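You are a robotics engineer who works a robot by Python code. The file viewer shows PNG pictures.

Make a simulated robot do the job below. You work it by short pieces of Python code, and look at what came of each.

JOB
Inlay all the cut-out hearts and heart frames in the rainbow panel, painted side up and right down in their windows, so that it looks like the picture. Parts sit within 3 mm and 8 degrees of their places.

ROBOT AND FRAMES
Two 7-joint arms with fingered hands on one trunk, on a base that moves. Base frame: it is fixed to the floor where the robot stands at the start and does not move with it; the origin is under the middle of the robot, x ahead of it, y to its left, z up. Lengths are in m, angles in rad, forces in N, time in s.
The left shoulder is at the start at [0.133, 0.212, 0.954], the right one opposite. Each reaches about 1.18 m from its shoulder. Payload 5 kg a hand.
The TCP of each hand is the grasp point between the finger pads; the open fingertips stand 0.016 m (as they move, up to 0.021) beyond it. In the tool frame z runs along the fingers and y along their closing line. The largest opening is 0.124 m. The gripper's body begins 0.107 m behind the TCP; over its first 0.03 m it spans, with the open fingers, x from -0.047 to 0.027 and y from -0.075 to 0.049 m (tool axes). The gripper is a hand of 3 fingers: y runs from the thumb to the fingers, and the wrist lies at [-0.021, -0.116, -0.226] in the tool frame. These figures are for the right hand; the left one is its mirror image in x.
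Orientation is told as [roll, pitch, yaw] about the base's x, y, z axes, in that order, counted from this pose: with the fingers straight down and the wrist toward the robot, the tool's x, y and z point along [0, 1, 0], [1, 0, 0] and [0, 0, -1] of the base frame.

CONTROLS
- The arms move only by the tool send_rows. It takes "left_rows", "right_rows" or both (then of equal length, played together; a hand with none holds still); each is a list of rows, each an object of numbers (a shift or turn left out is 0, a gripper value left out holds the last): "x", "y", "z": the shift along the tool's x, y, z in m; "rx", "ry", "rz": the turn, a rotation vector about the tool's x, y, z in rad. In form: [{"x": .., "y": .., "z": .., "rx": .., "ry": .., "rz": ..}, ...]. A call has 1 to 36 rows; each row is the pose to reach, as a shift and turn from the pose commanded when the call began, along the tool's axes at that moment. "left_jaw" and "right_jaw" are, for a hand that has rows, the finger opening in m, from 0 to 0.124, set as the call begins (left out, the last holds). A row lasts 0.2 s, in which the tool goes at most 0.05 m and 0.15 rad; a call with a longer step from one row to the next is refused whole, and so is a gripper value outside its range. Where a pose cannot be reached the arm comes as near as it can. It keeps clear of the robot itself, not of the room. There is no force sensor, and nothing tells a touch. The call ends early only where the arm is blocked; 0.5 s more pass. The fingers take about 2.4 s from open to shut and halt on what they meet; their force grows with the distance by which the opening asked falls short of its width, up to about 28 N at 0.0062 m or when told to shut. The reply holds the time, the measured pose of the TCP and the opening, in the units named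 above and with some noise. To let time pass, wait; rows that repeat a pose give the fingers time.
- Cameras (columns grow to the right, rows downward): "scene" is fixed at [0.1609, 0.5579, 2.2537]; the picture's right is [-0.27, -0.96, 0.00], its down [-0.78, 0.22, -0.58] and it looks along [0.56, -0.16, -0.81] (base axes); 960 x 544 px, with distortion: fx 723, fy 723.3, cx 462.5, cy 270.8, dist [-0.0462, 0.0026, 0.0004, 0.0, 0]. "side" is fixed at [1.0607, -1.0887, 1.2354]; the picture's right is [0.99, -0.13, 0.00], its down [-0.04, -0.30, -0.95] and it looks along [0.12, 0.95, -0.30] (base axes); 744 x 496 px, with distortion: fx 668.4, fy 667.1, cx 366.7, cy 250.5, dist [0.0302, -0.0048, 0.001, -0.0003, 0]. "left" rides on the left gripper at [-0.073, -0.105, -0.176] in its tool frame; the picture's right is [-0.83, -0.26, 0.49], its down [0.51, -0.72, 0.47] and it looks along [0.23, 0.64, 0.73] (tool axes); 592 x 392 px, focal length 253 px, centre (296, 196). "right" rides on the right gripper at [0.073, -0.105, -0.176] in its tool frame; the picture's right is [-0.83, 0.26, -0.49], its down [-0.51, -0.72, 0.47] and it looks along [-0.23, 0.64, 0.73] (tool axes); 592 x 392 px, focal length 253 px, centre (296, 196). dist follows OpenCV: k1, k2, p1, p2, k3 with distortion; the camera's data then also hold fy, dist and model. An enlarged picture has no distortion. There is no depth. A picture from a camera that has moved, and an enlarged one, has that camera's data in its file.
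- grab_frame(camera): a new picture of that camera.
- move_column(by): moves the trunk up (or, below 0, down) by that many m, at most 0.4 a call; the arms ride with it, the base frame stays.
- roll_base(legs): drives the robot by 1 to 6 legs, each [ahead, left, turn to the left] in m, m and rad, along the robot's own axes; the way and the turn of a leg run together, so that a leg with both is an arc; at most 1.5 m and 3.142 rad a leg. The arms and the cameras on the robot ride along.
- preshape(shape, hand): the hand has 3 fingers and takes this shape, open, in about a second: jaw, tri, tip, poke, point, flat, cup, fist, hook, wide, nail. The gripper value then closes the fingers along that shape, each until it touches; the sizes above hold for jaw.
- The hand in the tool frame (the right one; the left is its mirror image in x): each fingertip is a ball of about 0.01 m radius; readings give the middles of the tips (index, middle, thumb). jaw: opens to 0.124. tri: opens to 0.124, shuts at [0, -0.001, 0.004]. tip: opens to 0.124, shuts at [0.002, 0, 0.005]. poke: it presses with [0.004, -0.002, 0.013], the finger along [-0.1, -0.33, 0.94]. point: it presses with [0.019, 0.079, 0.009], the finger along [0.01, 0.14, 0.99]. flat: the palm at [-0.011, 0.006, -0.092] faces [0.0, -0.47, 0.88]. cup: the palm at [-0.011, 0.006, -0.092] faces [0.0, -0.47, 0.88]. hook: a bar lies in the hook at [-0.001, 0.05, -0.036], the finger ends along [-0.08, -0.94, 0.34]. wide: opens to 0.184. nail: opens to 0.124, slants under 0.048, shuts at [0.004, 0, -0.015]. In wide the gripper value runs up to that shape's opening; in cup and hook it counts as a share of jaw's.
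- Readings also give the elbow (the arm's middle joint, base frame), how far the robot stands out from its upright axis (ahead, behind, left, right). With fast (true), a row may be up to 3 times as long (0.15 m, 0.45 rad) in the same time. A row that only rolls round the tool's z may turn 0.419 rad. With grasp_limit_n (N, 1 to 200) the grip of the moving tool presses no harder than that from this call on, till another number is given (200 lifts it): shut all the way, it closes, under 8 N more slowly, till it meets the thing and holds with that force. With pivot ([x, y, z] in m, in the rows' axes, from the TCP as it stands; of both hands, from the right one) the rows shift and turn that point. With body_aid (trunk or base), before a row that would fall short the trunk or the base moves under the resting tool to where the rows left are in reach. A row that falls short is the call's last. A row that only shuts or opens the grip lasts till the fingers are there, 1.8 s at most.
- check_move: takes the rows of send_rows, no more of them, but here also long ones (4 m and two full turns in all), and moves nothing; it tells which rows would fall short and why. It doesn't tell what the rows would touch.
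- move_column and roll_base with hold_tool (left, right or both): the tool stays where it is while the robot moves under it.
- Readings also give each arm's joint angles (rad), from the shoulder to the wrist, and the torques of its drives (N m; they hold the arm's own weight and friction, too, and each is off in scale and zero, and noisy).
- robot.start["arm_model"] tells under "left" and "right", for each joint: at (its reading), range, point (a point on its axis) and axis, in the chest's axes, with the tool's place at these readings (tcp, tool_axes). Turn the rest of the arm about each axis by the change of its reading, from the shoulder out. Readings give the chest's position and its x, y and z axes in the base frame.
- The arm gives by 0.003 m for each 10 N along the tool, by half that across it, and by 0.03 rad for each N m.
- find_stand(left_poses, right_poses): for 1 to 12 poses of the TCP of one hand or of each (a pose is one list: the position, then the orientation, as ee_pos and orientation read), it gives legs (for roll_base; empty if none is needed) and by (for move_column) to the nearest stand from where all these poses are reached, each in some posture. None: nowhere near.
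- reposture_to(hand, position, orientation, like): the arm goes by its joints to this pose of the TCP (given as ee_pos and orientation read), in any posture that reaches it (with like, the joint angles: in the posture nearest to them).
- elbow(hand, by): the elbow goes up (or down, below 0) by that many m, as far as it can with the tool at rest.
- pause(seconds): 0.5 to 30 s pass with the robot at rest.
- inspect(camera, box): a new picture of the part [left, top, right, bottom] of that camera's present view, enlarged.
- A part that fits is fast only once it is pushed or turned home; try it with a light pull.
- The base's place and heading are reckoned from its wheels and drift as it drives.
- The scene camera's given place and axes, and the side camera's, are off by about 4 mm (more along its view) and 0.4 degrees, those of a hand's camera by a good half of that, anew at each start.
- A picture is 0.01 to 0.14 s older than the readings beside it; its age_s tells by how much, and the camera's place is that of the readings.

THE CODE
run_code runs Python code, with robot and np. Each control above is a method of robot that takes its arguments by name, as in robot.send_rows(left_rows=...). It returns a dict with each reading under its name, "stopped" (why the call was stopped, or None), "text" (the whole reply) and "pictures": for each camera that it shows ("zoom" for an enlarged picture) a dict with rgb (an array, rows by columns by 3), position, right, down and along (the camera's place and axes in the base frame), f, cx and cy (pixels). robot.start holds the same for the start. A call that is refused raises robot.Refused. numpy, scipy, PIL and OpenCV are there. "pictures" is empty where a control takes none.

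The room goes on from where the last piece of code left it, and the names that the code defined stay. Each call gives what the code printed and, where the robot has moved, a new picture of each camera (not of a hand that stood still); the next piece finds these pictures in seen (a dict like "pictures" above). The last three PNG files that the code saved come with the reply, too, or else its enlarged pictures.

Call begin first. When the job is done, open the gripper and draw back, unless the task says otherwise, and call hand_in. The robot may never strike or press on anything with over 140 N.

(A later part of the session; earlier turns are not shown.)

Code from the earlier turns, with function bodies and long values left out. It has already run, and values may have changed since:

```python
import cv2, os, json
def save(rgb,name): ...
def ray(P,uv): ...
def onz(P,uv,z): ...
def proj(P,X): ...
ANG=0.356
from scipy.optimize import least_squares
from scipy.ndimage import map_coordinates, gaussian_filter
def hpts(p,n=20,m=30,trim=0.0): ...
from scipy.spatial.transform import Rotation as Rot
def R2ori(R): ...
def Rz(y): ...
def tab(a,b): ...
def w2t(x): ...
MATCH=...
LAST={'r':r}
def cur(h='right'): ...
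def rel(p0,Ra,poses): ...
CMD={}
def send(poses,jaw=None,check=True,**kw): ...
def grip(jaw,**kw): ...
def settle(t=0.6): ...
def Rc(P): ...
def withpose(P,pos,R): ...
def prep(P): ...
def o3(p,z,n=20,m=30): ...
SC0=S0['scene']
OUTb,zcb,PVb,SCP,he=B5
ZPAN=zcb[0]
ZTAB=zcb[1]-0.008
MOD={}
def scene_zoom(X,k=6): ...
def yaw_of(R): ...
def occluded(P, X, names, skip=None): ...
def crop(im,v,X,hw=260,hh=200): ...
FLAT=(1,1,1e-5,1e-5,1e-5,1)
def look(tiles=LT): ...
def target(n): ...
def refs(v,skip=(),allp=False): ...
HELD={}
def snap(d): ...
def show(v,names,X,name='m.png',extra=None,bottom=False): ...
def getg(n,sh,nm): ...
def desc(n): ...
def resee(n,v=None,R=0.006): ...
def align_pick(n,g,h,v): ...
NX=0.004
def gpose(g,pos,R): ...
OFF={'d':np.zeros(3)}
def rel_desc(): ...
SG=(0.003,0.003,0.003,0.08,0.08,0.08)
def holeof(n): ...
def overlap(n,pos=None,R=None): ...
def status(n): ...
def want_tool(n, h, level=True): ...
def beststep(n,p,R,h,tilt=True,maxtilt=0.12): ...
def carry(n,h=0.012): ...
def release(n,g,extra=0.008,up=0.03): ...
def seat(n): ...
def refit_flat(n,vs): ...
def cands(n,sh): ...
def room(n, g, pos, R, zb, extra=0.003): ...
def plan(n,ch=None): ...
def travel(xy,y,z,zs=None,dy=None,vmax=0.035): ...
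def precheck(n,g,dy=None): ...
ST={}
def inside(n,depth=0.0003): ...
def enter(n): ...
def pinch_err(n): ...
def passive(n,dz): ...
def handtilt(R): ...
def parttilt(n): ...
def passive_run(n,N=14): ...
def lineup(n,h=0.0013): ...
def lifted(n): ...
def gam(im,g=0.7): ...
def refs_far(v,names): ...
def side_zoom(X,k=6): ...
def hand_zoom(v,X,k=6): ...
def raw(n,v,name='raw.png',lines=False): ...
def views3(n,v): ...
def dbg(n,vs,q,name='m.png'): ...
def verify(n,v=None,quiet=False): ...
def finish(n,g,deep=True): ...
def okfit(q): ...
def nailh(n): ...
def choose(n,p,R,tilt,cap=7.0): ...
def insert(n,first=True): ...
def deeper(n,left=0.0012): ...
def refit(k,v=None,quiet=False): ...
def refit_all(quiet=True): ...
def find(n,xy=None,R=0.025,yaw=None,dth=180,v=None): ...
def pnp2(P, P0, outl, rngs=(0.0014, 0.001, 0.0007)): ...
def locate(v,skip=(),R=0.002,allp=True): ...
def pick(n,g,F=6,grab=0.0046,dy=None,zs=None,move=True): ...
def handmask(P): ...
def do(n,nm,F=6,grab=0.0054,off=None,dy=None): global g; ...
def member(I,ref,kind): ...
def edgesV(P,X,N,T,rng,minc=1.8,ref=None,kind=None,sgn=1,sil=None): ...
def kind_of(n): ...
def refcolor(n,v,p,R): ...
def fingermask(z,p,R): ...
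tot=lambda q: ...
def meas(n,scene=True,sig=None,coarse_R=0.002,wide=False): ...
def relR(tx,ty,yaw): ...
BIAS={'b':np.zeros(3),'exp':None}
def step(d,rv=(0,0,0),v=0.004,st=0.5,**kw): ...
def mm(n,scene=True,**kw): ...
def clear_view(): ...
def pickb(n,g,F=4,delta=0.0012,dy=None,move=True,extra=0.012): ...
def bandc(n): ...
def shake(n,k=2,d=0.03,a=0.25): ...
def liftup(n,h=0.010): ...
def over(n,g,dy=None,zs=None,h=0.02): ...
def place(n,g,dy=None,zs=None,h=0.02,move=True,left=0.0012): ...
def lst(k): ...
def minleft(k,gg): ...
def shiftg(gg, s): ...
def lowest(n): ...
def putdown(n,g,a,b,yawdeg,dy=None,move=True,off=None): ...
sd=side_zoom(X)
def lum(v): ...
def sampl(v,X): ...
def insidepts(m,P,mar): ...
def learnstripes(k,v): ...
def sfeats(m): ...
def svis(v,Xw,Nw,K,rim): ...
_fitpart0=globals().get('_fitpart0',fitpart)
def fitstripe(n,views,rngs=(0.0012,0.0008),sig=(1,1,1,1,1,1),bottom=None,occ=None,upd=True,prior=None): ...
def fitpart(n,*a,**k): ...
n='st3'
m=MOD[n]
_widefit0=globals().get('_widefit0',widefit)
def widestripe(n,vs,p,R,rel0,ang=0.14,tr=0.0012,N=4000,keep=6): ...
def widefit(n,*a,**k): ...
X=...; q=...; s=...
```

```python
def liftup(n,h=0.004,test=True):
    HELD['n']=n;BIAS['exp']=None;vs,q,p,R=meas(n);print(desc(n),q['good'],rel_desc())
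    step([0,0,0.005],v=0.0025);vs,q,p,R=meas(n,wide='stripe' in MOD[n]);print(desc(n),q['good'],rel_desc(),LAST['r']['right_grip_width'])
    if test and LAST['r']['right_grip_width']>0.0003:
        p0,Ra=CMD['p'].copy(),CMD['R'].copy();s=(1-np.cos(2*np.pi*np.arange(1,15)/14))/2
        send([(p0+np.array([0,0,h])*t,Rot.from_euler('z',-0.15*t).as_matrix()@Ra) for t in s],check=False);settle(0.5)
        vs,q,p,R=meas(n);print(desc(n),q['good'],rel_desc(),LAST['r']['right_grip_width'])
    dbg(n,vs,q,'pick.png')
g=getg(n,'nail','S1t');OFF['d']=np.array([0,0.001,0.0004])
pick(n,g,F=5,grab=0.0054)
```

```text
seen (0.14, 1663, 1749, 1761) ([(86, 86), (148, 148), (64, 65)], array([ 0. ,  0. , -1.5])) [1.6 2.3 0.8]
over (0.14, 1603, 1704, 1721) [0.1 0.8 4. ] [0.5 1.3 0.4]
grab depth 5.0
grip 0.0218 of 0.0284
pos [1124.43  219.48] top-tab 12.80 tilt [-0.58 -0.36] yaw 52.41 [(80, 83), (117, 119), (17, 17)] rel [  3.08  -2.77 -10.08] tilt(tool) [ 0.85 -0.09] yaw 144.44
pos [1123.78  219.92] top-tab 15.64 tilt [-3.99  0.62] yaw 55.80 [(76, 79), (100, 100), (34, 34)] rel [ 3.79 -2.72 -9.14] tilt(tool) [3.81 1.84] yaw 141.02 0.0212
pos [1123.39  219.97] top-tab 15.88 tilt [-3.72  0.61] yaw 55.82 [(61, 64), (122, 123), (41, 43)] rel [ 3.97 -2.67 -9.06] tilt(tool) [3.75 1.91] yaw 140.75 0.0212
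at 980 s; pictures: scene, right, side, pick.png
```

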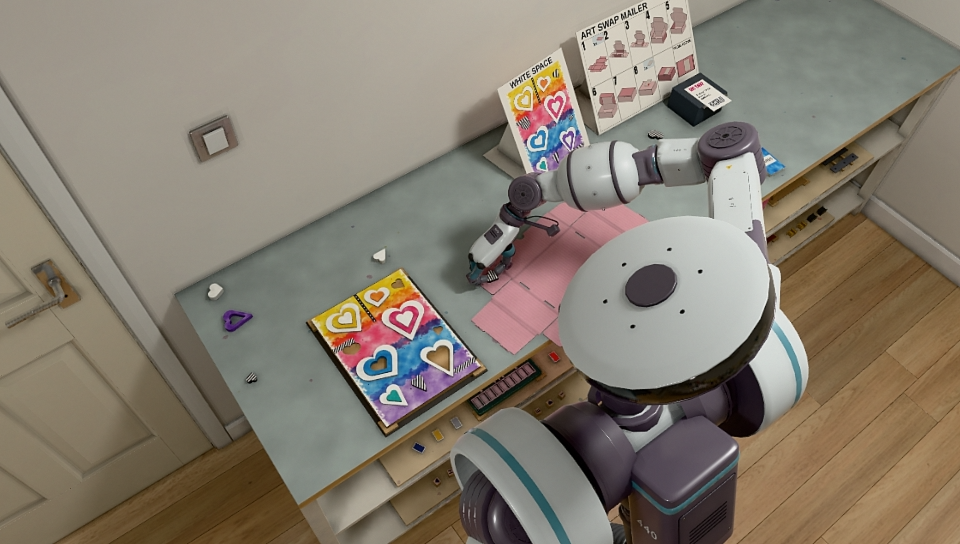

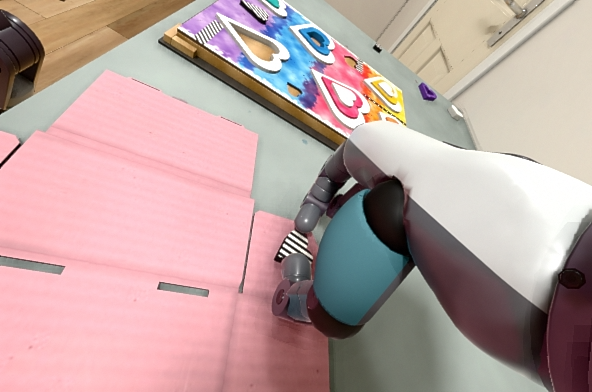

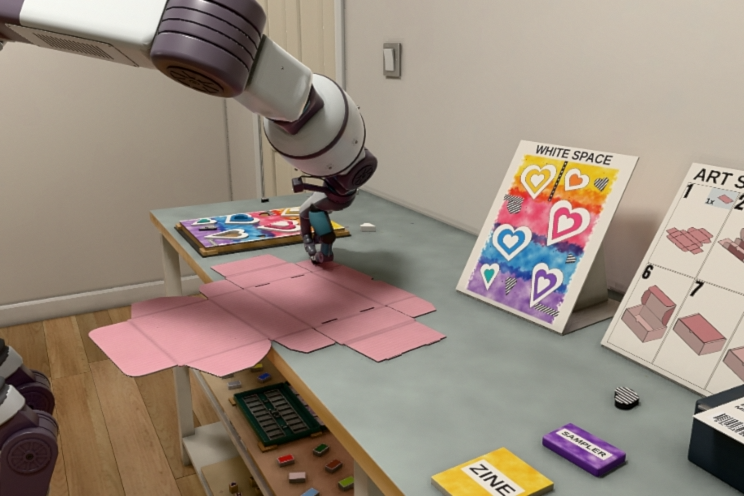

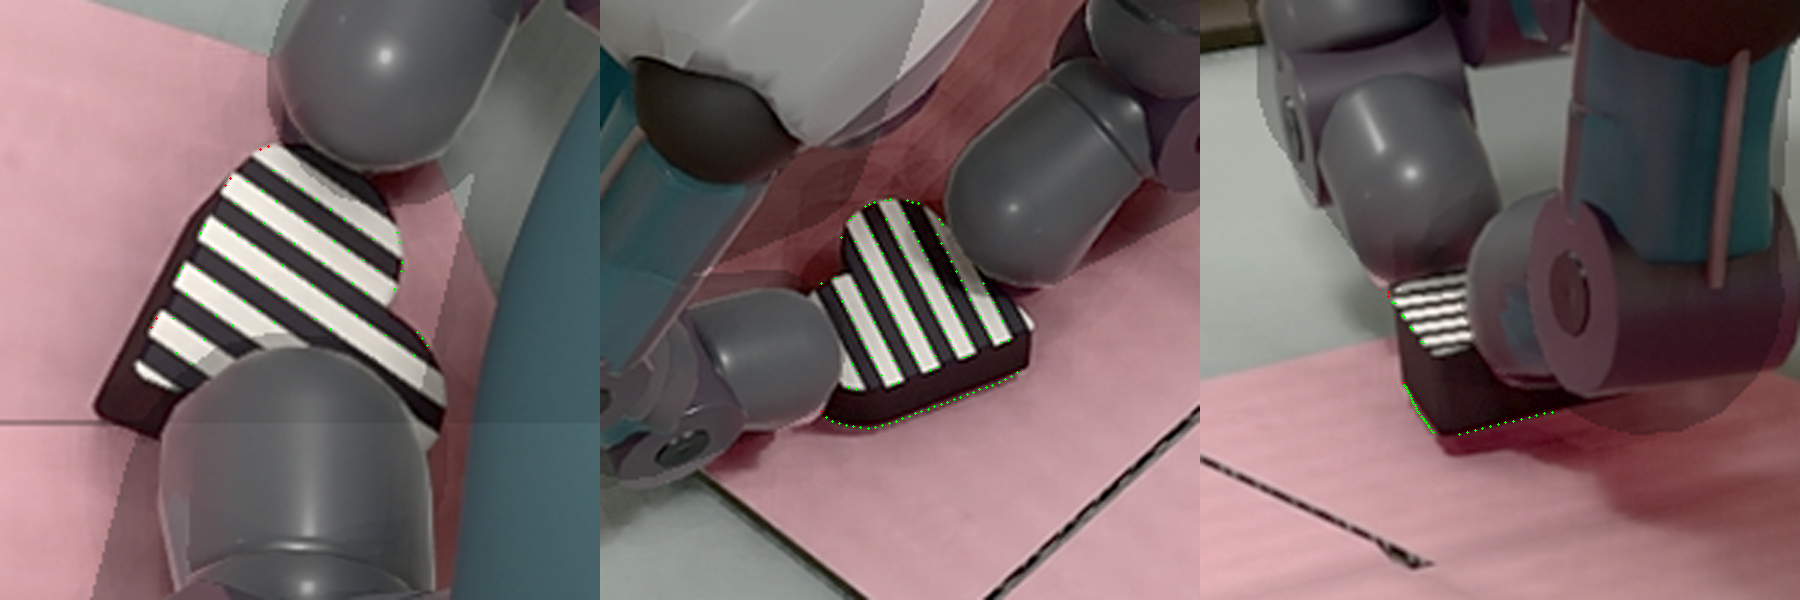

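```python
over(n,g,zs=0.845,h=0.018)
```

```text
grip 0.0212 -> 0.0001
Traceback (most recent call last):
  File "code101", line 1, in <module>
    over(n,g,zs=0.845,h=0.018)
    ~~~~^^^^^^^^^^^^^^^^^^^^^^
  File "code77", line 6, in over
    if w<w0-0.004 or w<0.0003: raise RuntimeError('part may be lost')
                               ^^^^^^^^^^^^^^^^^^^^^^^^^^^^^^^^^^^^^^
RuntimeError: part may be lost
at 986 s; pictures: scene, right, side
```

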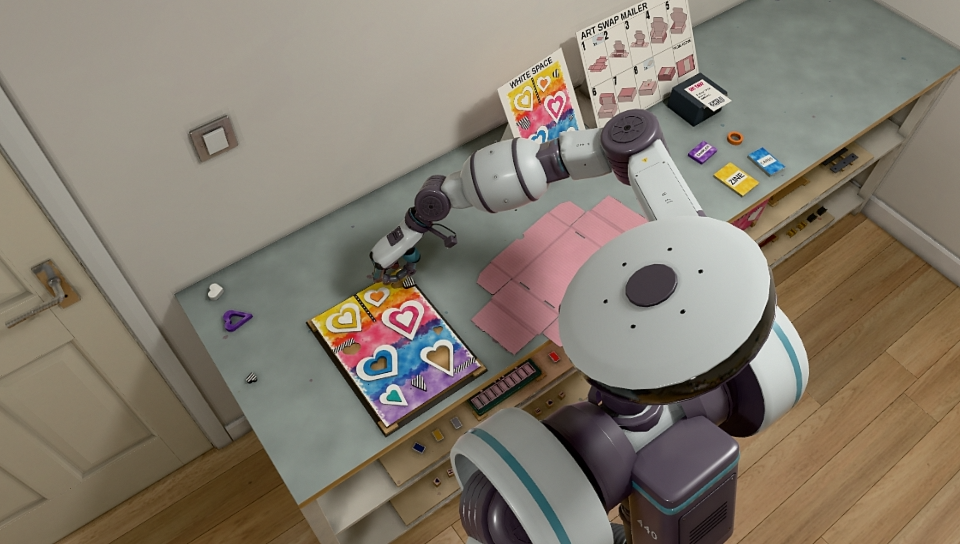

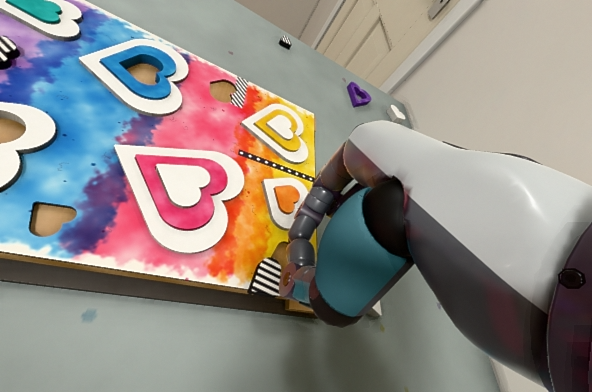

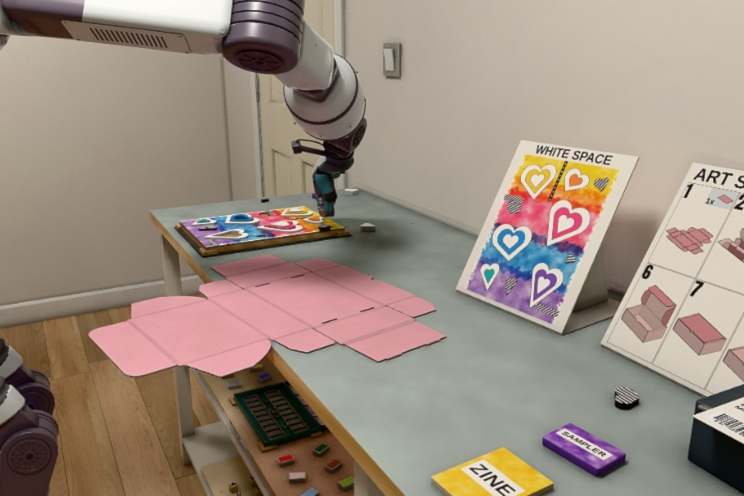

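```python
HELD.clear();step([0,0,0.02],v=0.01);grip(0.035)
travel(tab(0.36,0.40),ANG+np.radians(80),0.875,zs=0.875)
def findst(n,X,zbot,R=0.012,vs=None):
    m=MOD[n];p,Rr=cur();X=np.r_[X[:2],zbot+m['th']]
    vs=[fingermask(scene_zoom(X),p+OFF['d'],Rr),fingermask(side_zoom(X),p+OFF['d'],Rr)] if vs is None else vs
    F,N,S,K=[a[::2] for a in sfeats(m)];gq=np.arange(-R,R+1e-9,0.001);dx,dy=np.meshgrid(gq,gq);d=np.c_[dx.ravel(),dy.ravel(),0*dx.ravel()];res=[]
    for th in np.radians(np.arange(0,360,4)):
        Rm=Rot.from_euler('z',th).as_matrix();X1=F@Rm.T+X;N1=N@Rm.T;sc=0
        for v in vs:
            k=svis(v,X1,N1,K,-1)[0];Y=X1[k][None]+d[:,None];Nw=N1[k]-np.outer(K[k]==3,[0,0,0.7])
            a,o1,_=sampl(v,Y+0.001*Nw);b,o2,_=sampl(v,Y-0.001*Nw);o=o1&o2;sc=sc+(np.tanh((a-b)*S[k]/25)*o*np.where(K[k]==0,0.5,1)).sum(1)/(o.sum(1)+0.15*k.sum())
        res.append((sc.max(),d[sc.argmax()],th))
    res.sort(key=lambda t:-t[0]);best=None
    for sc,dd,th in res[:5]:
        m['pos']=X+dd;m['R']=Rot.from_euler('z',th).as_matrix();q=fitpart(n,vs,(0.0014,0.001,0.0007),(1,1,0.002,0.05,0.05,1))
        if best is None or tot(q)>tot(best): best=q
    m['pos'],m['R']=best['pos'],best['R'];print('found',n,desc(n),best['good']);return vs,best
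X=onz(withpose(SC0,*SCP),np.array([[408,281.]]),ZPAN+0.01)[0]
vs,q=findst(n,X,ZPAN);v=locate(look(),skip=[n]);vs=views3(n,v);q=fitpart(n,vs,(0.001,0.0007),SG);print(desc(n),q['good'],status(n),w2t(MOD[n]['pos'][:2]),w2t(target(n)[0][:2]));dbg(n,vs,q)
```

```text
found st3 pos [1150.1   419.03] top-tab 29.63 tilt [-0.32 -0.98] yaw 53.83 [(147, 149), (73, 74)]
pos [1149.99  419.03] top-tab 29.67 tilt [ 0.04 -0.57] yaw 53.60 [(107, 108), (148, 151), (62, 74)] dxy(grid) [ -1.04 -26.52] dyaw 9.85 tilt [ 0.2 -0.5] | overlap 24.89 | bottom over rim -0.14..0.17 | over floor 4.01 [0.3115 0.4715] [0.3276 0.4503]
at 992 s; pictures: scene, right, side, m.png
```

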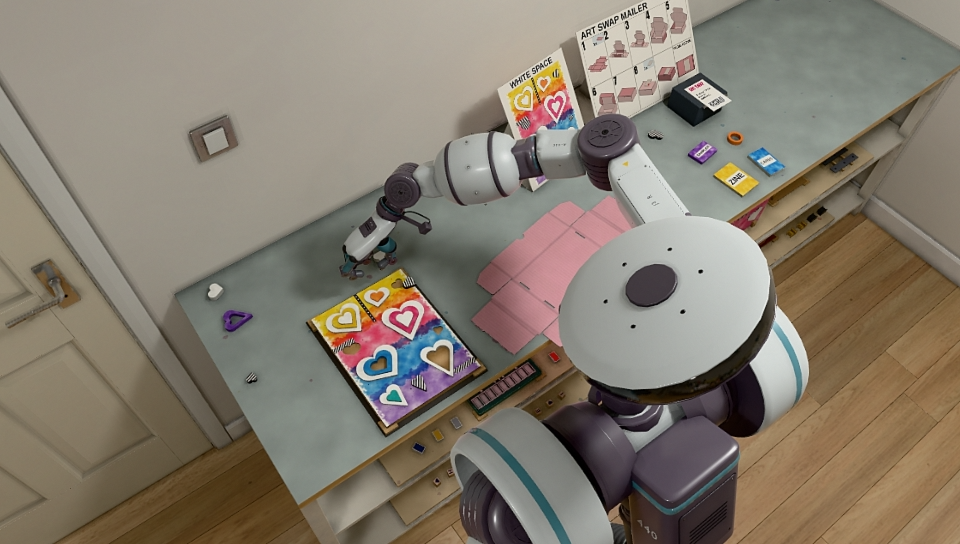

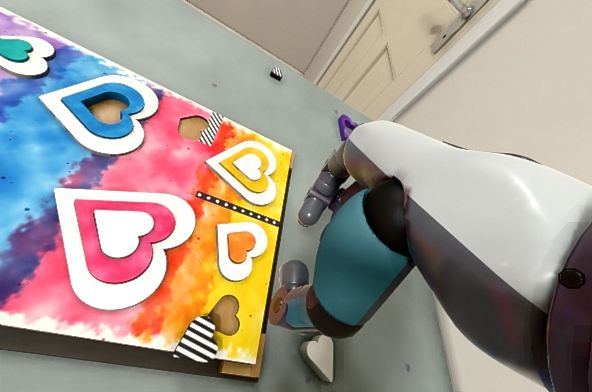

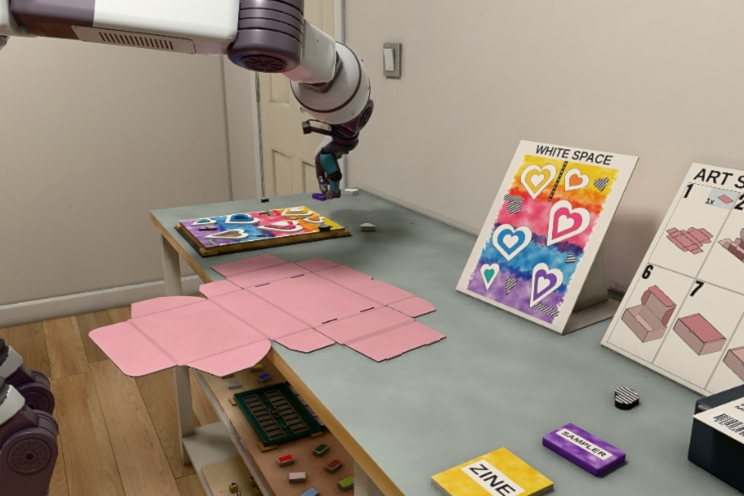

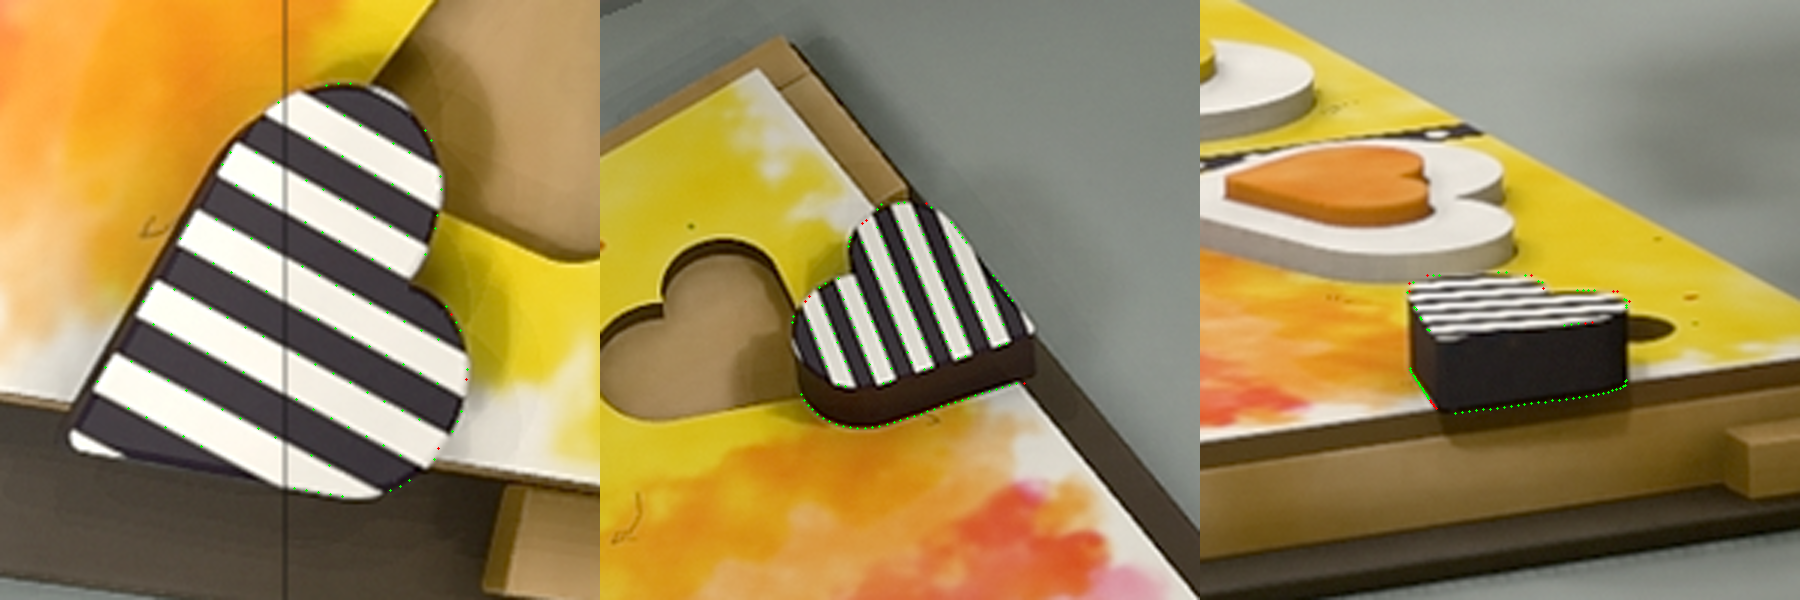

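```python
MOD[n]['R']=Rot.from_euler('z',yaw_of(MOD[n]['R'])).as_matrix();MOD[n]['pos'][2]=ZPAN+MOD[n]['th']
_liftup=liftup
def liftlow(n):
    HELD['n']=n;BIAS['exp']=None;vs,q,p,R=meas(n);print(desc(n),q['good'],rel_desc())
    step([0,0,0.004],v=0.002);vs,q,p,R=meas(n,wide='stripe' in MOD[n]);print(desc(n),q['good'],rel_desc(),LAST['r']['right_grip_width']);dbg(n,vs,q,'pick.png')
liftup=liftlow
g=getg(n,'nail','S1t')
try: pick(n,g,F=7,grab=0.0054,zs=0.86)
finally: liftup=_liftup
print(status(n))
```

```text
seen (0.22, 1425, 1722, 1753) ([(86, 86), (151, 153), (59, 69)], array([ 0. ,  0. , -1.7])) [-0.5  0.4  0.4]
over (0.23, 1334, 1628, 1642) [ 0.4 -0.1  3.2] [0.  0.7 0.5]
grab depth 5.8
grip 0.0213 of 0.0284
pos [1150.63  417.59] top-tab 29.68 tilt [-0.4   0.02] yaw 56.35 [(86, 88), (119, 122), (33, 33)] rel [  3.82  -3.14 -10.25] tilt(tool) [0.32 0.32] yaw 142.86
pos [1150.31  417.44] top-tab 32.74 tilt [-1.27 -0.92] yaw 56.10 [(86, 86), (120, 121), (43, 43)] rel [ 3.94 -3.15 -9.93] tilt(tool) [ 1.46 -0.26] yaw 143.10 0.0212
dxy(grid) [ -0.12 -27.86] dyaw 12.35 tilt [-1.  -1.2] | overlap 26.81 | bottom over rim 2.67..3.45 | over floor 7.07
at 1001 s; pictures: scene, right, side, pick.png
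```

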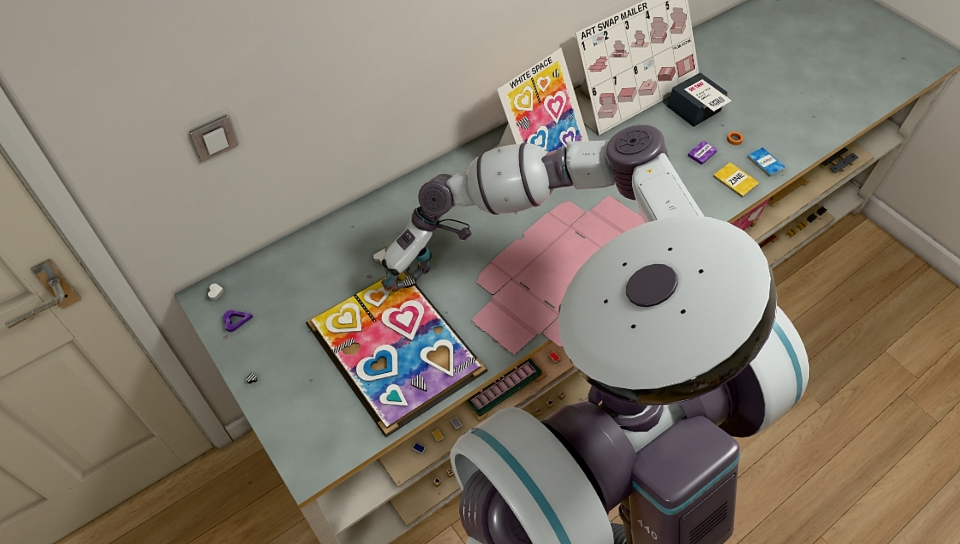

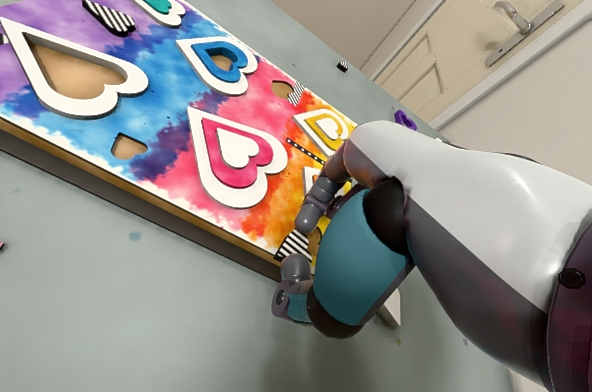

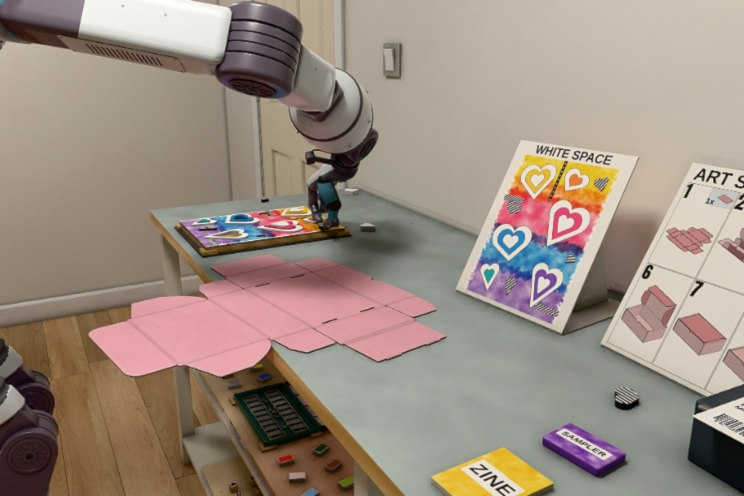

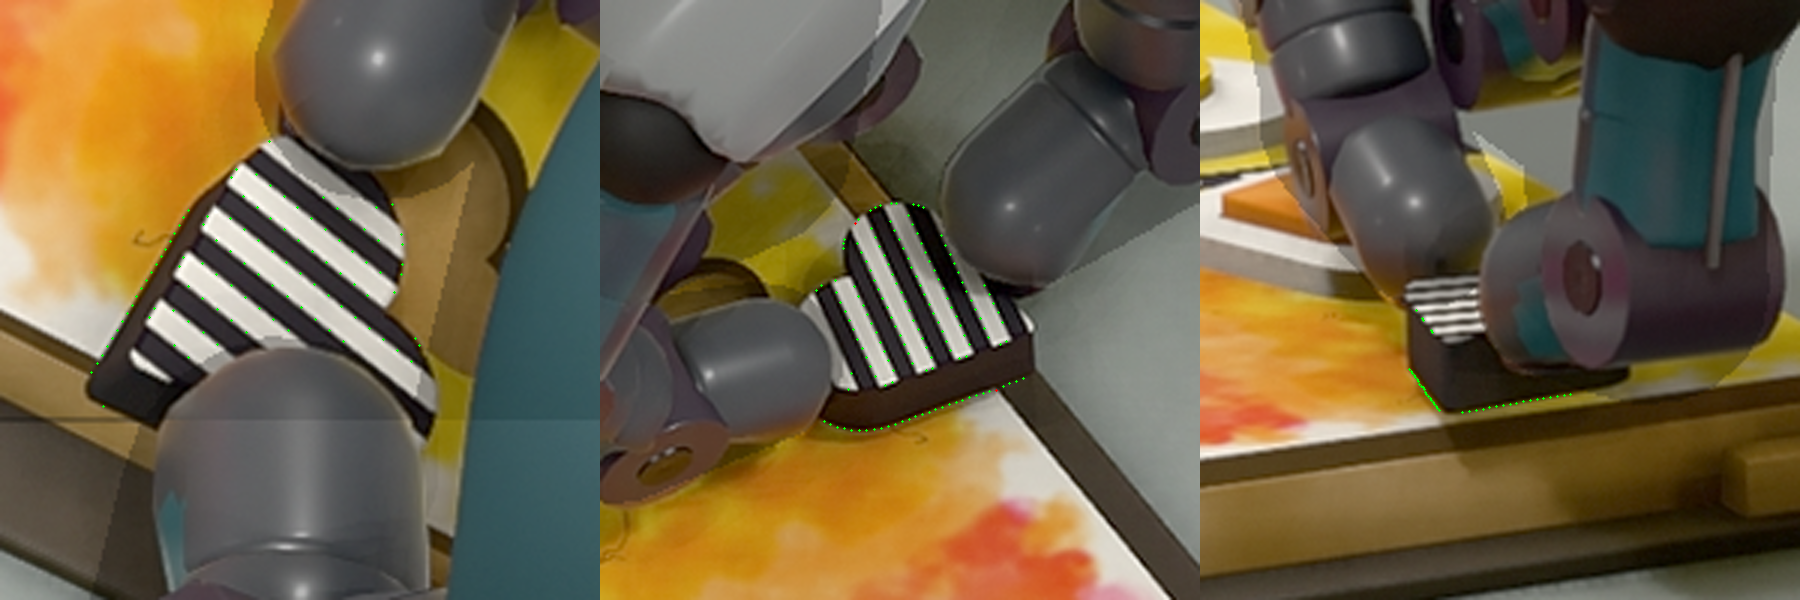

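```python
mm(n)
for fr in (0.5,1.0):
    p,R=ST['p'],ST['R'];pw,Rw=want_tool(n,0.003,False)
    step((pw-p)*fr,Rot.from_matrix(Rw@R.T).as_rotvec()*fr,v=0.003);mm(n)
if LAST['r']['right_grip_width']>0.018: place(n,g,move=False,left=0.004)
```

```text
dxy(grid) [ -0.13 -27.85] dyaw 12.34 tilt [-1.  -1.3] | overlap 26.79 | bottom over rim 2.66..3.45 | over floor 7.08 [(87, 87), (119, 120), (43, 43)] 1289 | rel [ 3.9 -3.2 -9.9] [ 1.5 -0.3] 
dxy(grid) [  0.24 -14.5 ] dyaw 6.37 tilt [-1.8 -1. ] | overlap 13.92 | bottom over rim 2.71..3.70 | over floor 7.17 [(87, 87), (125, 125), (21, 21)] 1369 | rel [ 4.  -3.2 -9.9] [ 1.7 -0.1] recentre [ 0.  -0.4  0. ]
dxy(grid) [-0.8 -0.8] dyaw 0.07 tilt [-0.8 -0.9] | overlap 0.48 | bottom over rim 2.43..3.00 | over floor 6.75 [(87, 87), (116, 116), (13, 13)] 1269 | rel [  4.1  -3.3 -10.1] [ 1.3 -0.6] 
dxy(grid) [-0.81 -0.79] dyaw 0.07 tilt [-0.7 -1. ] | overlap 0.49 | bottom over rim 2.43..3.01 | over floor 6.76 [(88, 88), (116, 116), (13, 13)] 1281 | rel [  4.1  -3.3 -10.1] [ 1.3 -0.6] 
dxy(grid) [0.54 0.84] dyaw 0.04 tilt [-0.5  0.1] | overlap 0.54 | bottom over rim 1.95..2.21 | over floor 6.07 [(86, 87), (129, 129), (14, 14)] 1296 | rel [ 4.  -3.2 -9.9] [ 1.6 -0.2] 
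dxy(grid) [-0.73 -0.21] dyaw 0.18 tilt [ 0.7 -0.3] | overlap 0.32 | bottom over rim 2.04..2.45 | over floor 6.26 [(87, 88), (115, 115), (14, 14)] 1315 | rel [  4.2  -3.3 -10.1] [ 0.6 -0.9] 
dxy(grid) [ 0.53 -0.22] dyaw 0.04 tilt [-0.5  0. ] | overlap 0.11 | bottom over rim 1.91..2.17 | over floor 6.03 [(87, 87), (129, 129), (16, 16)] 1300 | rel [ 4.  -3.2 -9.9] [ 1.6 -0.2] 
dxy(grid) [ 0.42 -0.31] dyaw 0.12 tilt [ 0.1 -0.1] | overlap 0.05 | bottom over rim 1.15..1.21 | over floor 5.18 [(65, 65), (100, 100), (4, 4)] 1300 | rel [  4.1  -3.3 -10.1] [ 1.2 -0.5] 
dxy(grid) [ 0.4  -0.31] dyaw 0.14 tilt [ 0.1 -0.1] | overlap 0.03 | bottom over rim 0.10..0.19 | over floor 4.15 [(65, 65), (100, 100), (6, 6)] 1297 | rel [  4.1  -3.3 -10.1] [ 1.1 -0.5] 
dxy(grid) [ 0.41 -0.3 ] dyaw 0.14 tilt [ 0.  -0.1] | overlap 0.03 | bottom over rim -0.88..-0.84 | over floor 3.14 [(65, 65), (100, 100), (6, 6)] 1284 | rel [  4.1  -3.3 -10.1] [ 1.2 -0.5] 
st3 dxy(grid) [ 0.33 -0.39] dyaw -0.00 tilt [ 0.5 -0.2] | overlap 0.04 | bottom over rim -4.06..-3.78 | over floor 0.09 [(60, 60), (119, 119), (24, 28)] [0.06 0.03 0.07 6.13 6.64 4.15] (0.23, 1473, 1886, 1902)
SEATED dxy(grid) [ 0.43 -0.38] dyaw -0.12 tilt [ 0. -0.] | overlap 0.13 | bottom over rim -4.00..-4.00 | over floor 0.00
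at 1015 s; pictures: scene, right, side, m.png
```

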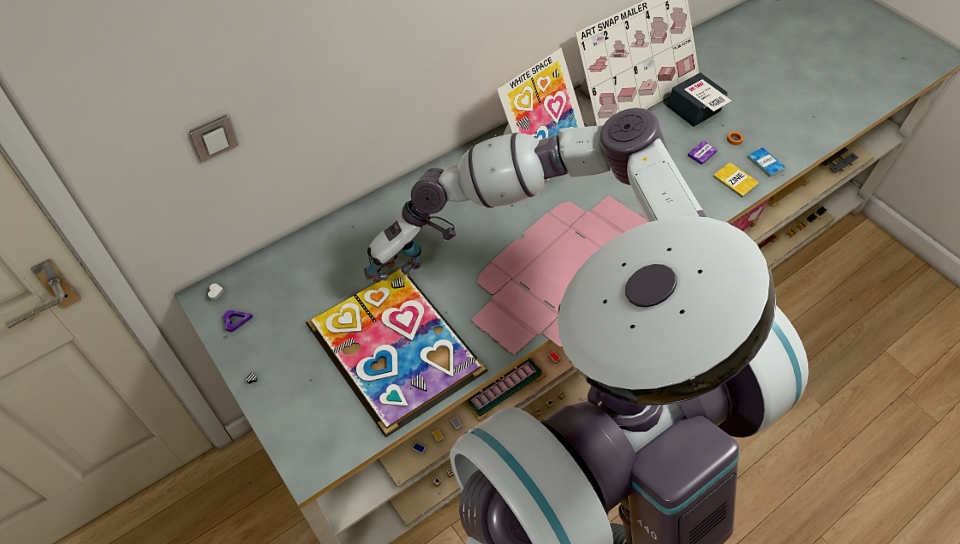

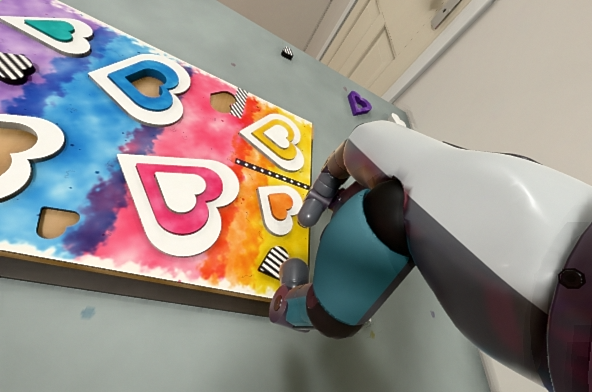

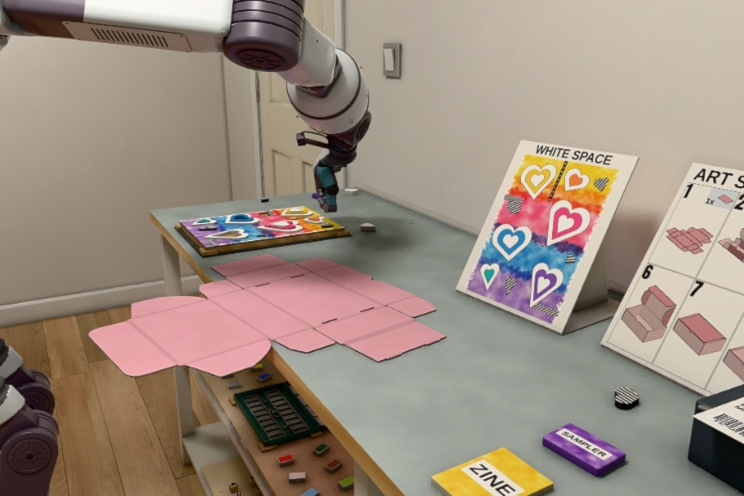

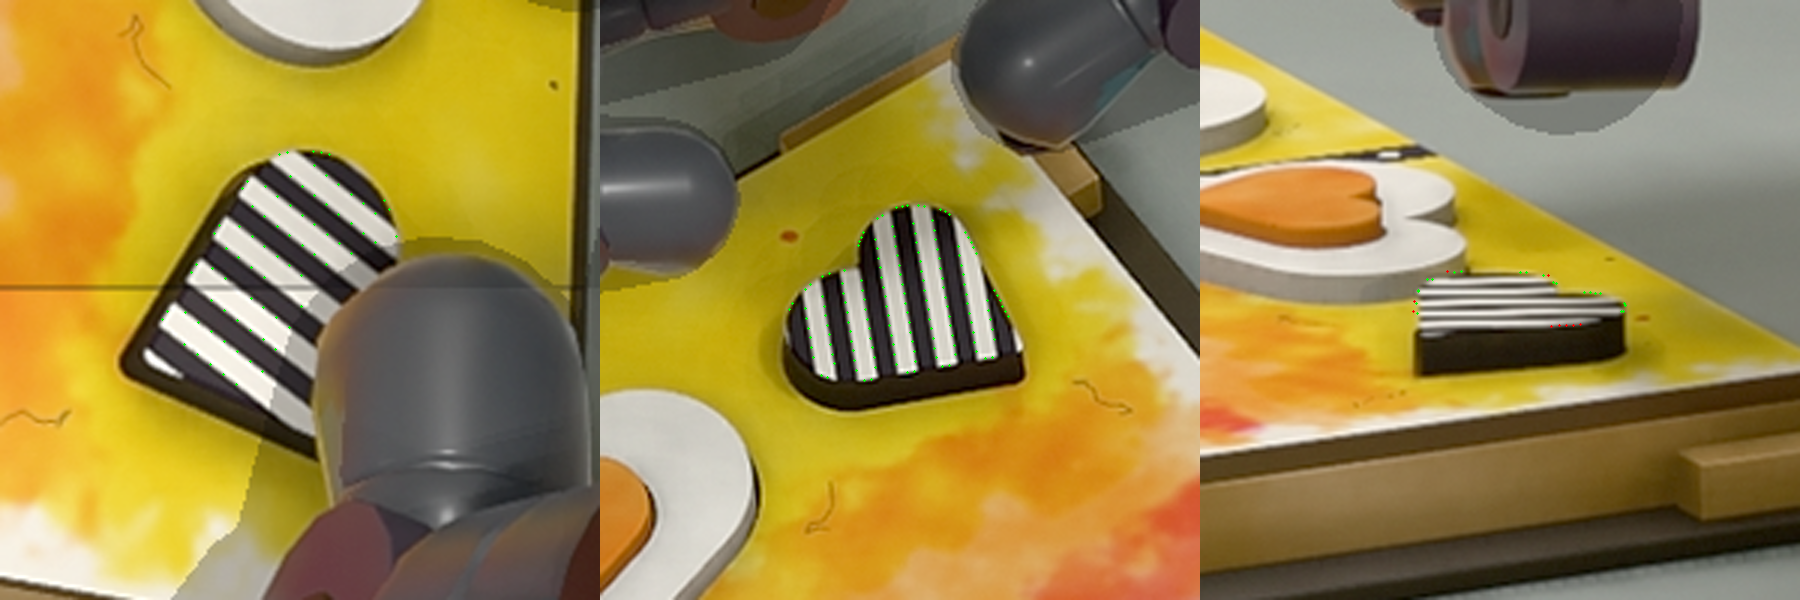

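```python
refit_all(False)
un=lambda a:(a-ANG+np.radians(140))%(2*np.pi)-np.radians(140)+ANG
def pathok(keys,verbose=False):
    # keys: (a,b,z,yawdeg)
    ks=[(CMD['p'],un(R2ori(CMD['R'])[2]))]+[(np.r_[tab(a,b),z],ANG+np.radians(y)) for a,b,z,y in keys]
    L=np.array([max(np.linalg.norm(pb-pa)/0.05,abs(yb-ya)/0.2) for (pa,ya),(pb,yb) in zip(ks[:-1],ks[1:])]);nn=np.maximum(1,np.floor(L/max(L.sum(),1e-6)*(36-len(L)))).astype(int);poses=[];seg=[]
    for i,((pa,ya),(pb,yb),k) in enumerate(zip(ks[:-1],ks[1:],nn)):
        poses+=[(pa+(pb-pa)*s,Rz(ya+(yb-ya)*s)) for s in np.arange(1,k+1)/k];seg+=[i]*k
    t=robot.check_move(right_rows=rel(CMD['p'],CMD['R'],poses))['text'];ok='every row is in reach' in t
    if verbose and not ok: print('   ',np.cumsum(nn),t.split('\n')[0][27:200])
    return ok
for a,b in ((0.2,0.13),(0.12,0.13),(0.3,0.13)):
    print(a,b,[(y,pathok([(0.317,0.051,0.86,97),(a,b,0.82,97),(a,b,0.80,y)])) for y in (-40,-20,0,20,170,185,200,215)])
print(LAST['r']['text'][-1500:])
```

```text
refit wh2 [(72, 73), (91, 95)] [ 0.01 -0.   -1.02]
refit Fa [(76, 76), (117, 125)] [ 0.    0.01 -0.12]
refit Fb [(73, 73), (119, 126)] [ 0.28 -0.11  5.31]
refit pink [(66, 67), (65, 74)] [-0.19  0.25 -2.6 ]
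refit orange [(87, 90), (71, 94)] [-0.02 -0.06  1.63]
refit Fteal [(94, 94), (109, 118)] [-0.22  0.2   7.55]
refit wh4 [(69, 69), (94, 94)] [-0.19 -0.02 -3.09]
refit blue [(167, 169), (193, 193)] [ 0.44 -0.05  5.82]
refit teal [(89, 93), (88, 93)] [ 0.08  0.17 -3.85]
refit Fc [(170, 170), (190, 191)] [-0.05 -0.01  0.11]
refit yellow [(72, 73), (77, 79)] [0.01 0.02 0.14]
refit Forange [(92, 92), (128, 134)] [-0.01 -0.    0.11]
refit Fd [(72, 72), (125, 125)] [-0.09 -0.08  1.29]
refit st2 [(81, 96), (54, 89)] [-0.01  0.06 -1.44]
refit st3 [(119, 119), (25, 30)] [ 0.02 -0.03  1.32]
0.2 0.13 [(-40, True), (-20, True), (0, True), (20, True), (170, True), (185, False), (200, False), (215, False)]
0.12 0.13 [(-40, True), (-20, True), (0, True), (20, True), (170, True), (185, True), (200, True), (215, True)]
0.3 0.13 [(-40, True), (-20, True), (0, True), (20, True), (170, False), (185, False), (200, False), (215, False)]
time_s: 1014.8
left_ee_pos: [0.1507, 0.633, 0.4337]
left_orientation: [0.007, 0.749, -0.823]
left_grip_width: 0.1237
left_shape: jaw
left_fingertips: [[-0.0092, 0.0717, 0.0038], [0.0155, 0.0718, 0.005], [-0.0003, -0.0721, 0.0021]]
left_joint angles: [-0.7, 0.48, 0.023, 1.606, 0.312, -0.609, -1.037]
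left_joint torques: [-20.39, 10.25, 4.57, 4.4, 0.1, -0.28, -0.25]
left_elbow: [0.0245, 0.5108, 1.0689]
right_ee_pos: [1.1603, 0.4475, 0.8541]
right_orientation: [0.019, 0.006, 1.689]
right_grip_width: 0.0314
right_shape: nail
right_fingertips: [[0.0038, 0.0266, -0.014], [-0.0112, -0.0041, -0.0571], [0.0039, -0.0265, -0.0157]]
right_joint angles: [1.838, 0.524, -1.957, 1.422, 2.04, -0.607, -0.744]
right_joint torques: [63.51, -0.21, 21.63, 0.82, 1.17, 0.81, -0.11]
right_elbow: [1.0403, -0.0317, 1.2657]
trunk travel left (down, up): [-0.499, 0.065]
robot x, y, heading: [0.4504, 0.2045, 0.336]
stands out: [0.821, 0.394, 0.575, 0.516]
chest position: [0.479, 0.2112, 1.3182]
chest axes: [[0.8854, 0.3188, -0.3384], [-0.3388, 0.9409, 0.0], [0.3184, 0.1147, 0.941]]
at 1015 s; pictures: scene, side, 4258_zoom.png, 4259_zoom.png, 4260_zoom.png
```

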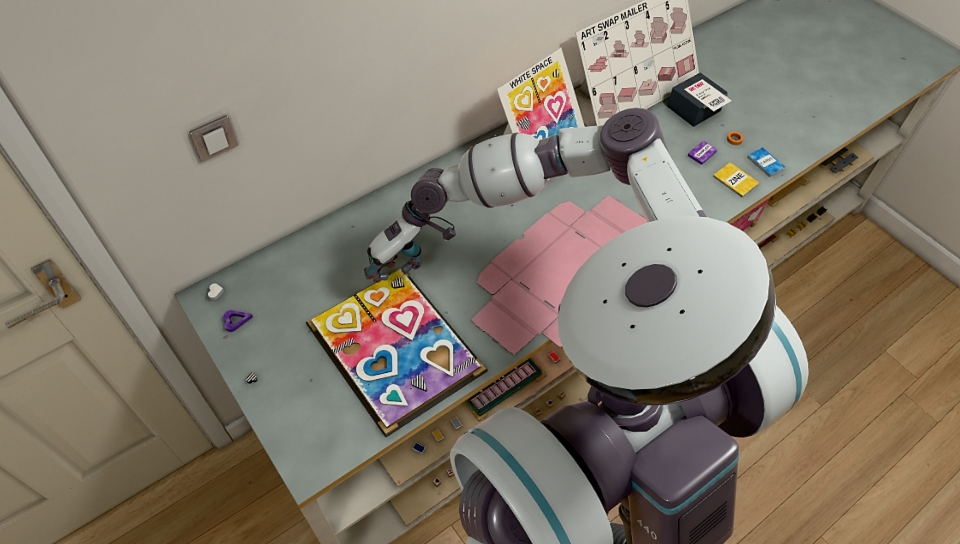

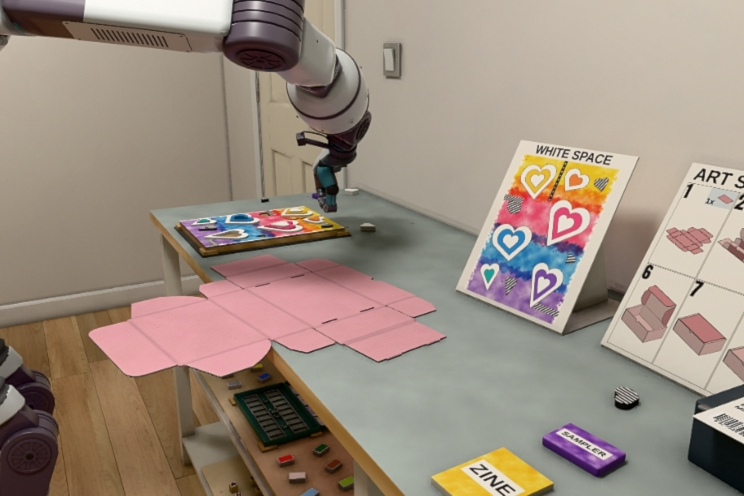

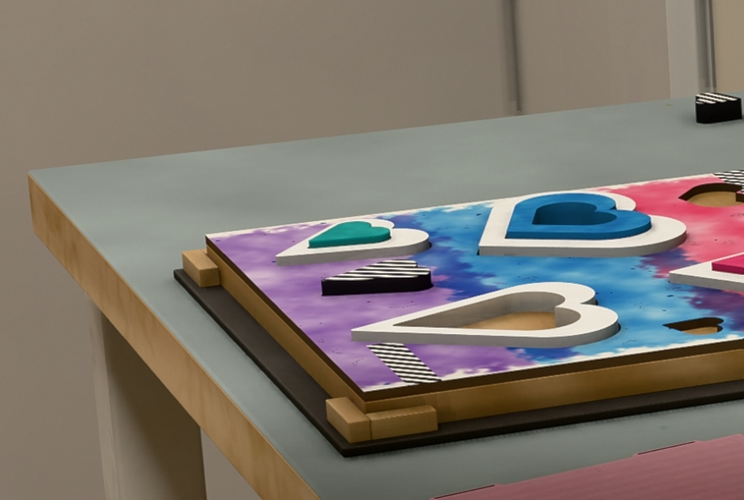

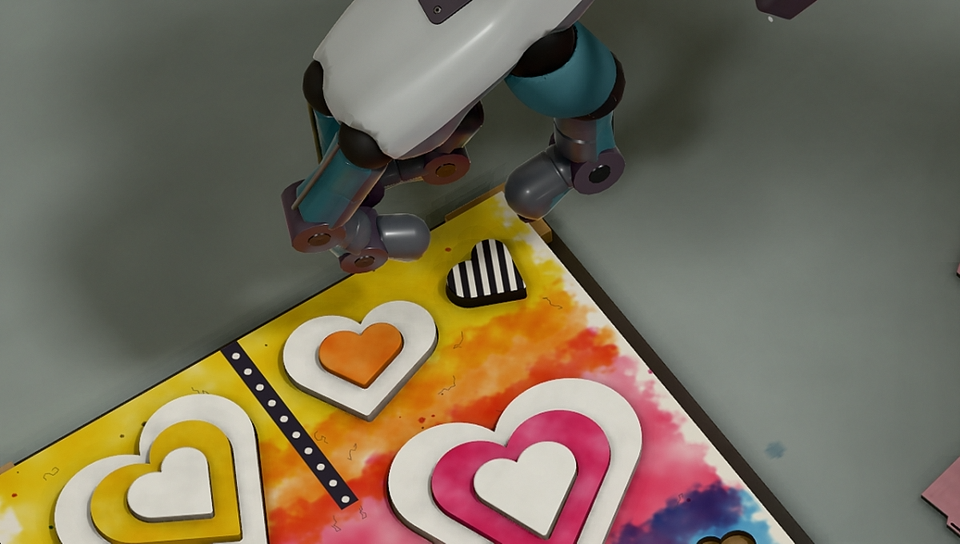

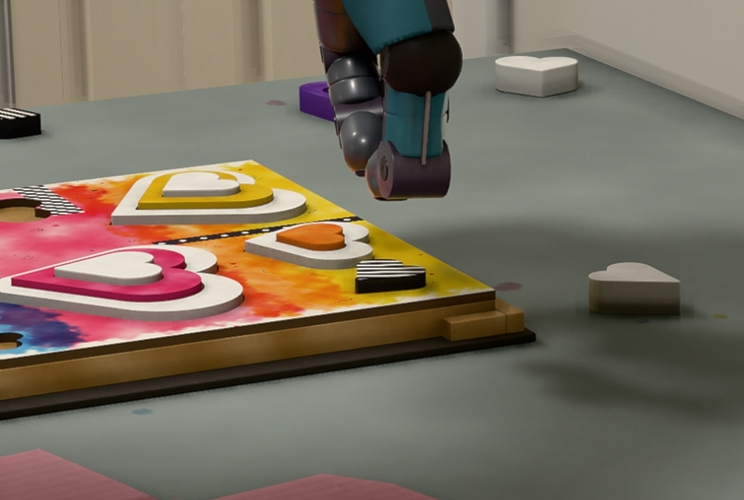

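```python
def liftup(n,h=0.006):
    HELD['n']=n;BIAS['exp']=None;vs,q,p,R=meas(n);print(desc(n),q['good'],rel_desc())
    step([0,0,h],v=0.002);vs,q,p,R=meas(n,wide='stripe' in MOD[n]);print(desc(n),q['good'],rel_desc(),LAST['r']['right_grip_width']);ST.update(vs=vs,q=q,p=p,R=R);dbg(n,vs,q,'pick.png')
def held_ok(n,tmax=6,zmin=0.0088):
    Rr=HELD['rel'][1];t=np.degrees(np.arccos(min(1,abs(Rr[2,2]))));c=HELD['rel'][0]
    nz=Rr[:,2];z=c[2]-(nz[0]*(NX-c[0])+nz[1]*(0-c[1]))/nz[2]
    ok=LAST['r']['right_grip_width']>0.0003 and t<tmax and -z>zmin
    print('   hold: tilt %.1f top at pinch %.2f'%(t,z*1000),'ok' if ok else 'WEAK');return ok
def lowmove(n,a,b,yawdeg,z=None,k=1,v=0.012,w=0.07,**kw):
    # carry the part's centre to (a,b), hand yaw yawdeg, in k measured legs
    y1=ANG+np.radians(yawdeg);p1=np.r_[tab(a,b),0]-Rz(y1)@HELD['rel'][0]-OFF['d'];p0=CMD['p'].copy();y0=un(R2ori(CMD['R'])[2]);p1[2]=p0[2] if z is None else z
    for i in range(k):
        pa,pb=p0+(p1-p0)*i/k,p0+(p1-p0)*(i+1)/k;ya,yb=y0+(y1-y0)*i/k,y0+(y1-y0)*(i+1)/k
        nn=max(4,int(np.ceil(1.57*max(np.linalg.norm(pb-pa)/v,abs(yb-ya)/w))));s=(1-np.cos(np.pi*np.arange(1,nn+1)/nn))/2
        send([(pa+(pb-pa)*t,Rz(ya+(yb-ya)*t)) for t in s]);settle(0.5)
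        if LAST['r']['right_grip_width']<0.0003: print('LOST');return False
        vs,q,p,R=meas(n);ST.update(vs=vs,q=q,p=p,R=R);BIAS['exp']=None
        print(w2t(MOD[n]['pos'][:2]),'bottom %.1f'%(lowest(n)[0]*1000),q['good'],vs[0]['fit'][1],rel_desc(),LAST['r']['right_grip_width'])
        if not held_ok(n,**kw): dbg(n,vs,q);return False
    dbg(n,vs,q);return True
n='st1';g=getg(n,'nail','S2t');OFF['d']=np.array([-0.0007,-0.0025,0.0004])
pick(n,g,F=7,grab=0.0059);held_ok(n)
```

```text
seen (0, 0, 0, 0) ([(20, 44), (105, 106), (57, 62)], array([-0. , -0.1, -0.3])) [-0.7 -2.5  0.4]
over (0, 0, 0, 0) [-0.9  0.9  4.3] [-0.7 -2.5  0.4]
grab depth 5.7
grip 0.0128 of 0.0211
pos [1004.85  812.07] top-tab 10.26 tilt [ 0.54 -4.24] yaw 179.50 [(2, 6), (42, 52), (24, 26)] rel [  4.84  -1.33 -10.52] tilt(tool) [ 1.57 -4.08] yaw 28.40
pos [1005.88  811.73] top-tab 14.60 tilt [-0.54  0.13] yaw 179.88 [(18, 39), (71, 71), (30, 30)] rel [ 5.21 -3.32 -9.17] tilt(tool) [0.48 0.24] yaw 28.06 0.0128
   hold: tilt 0.5 top at pinch -9.16 ok
at 1030 s; pictures: scene, right, side, pick.png
```

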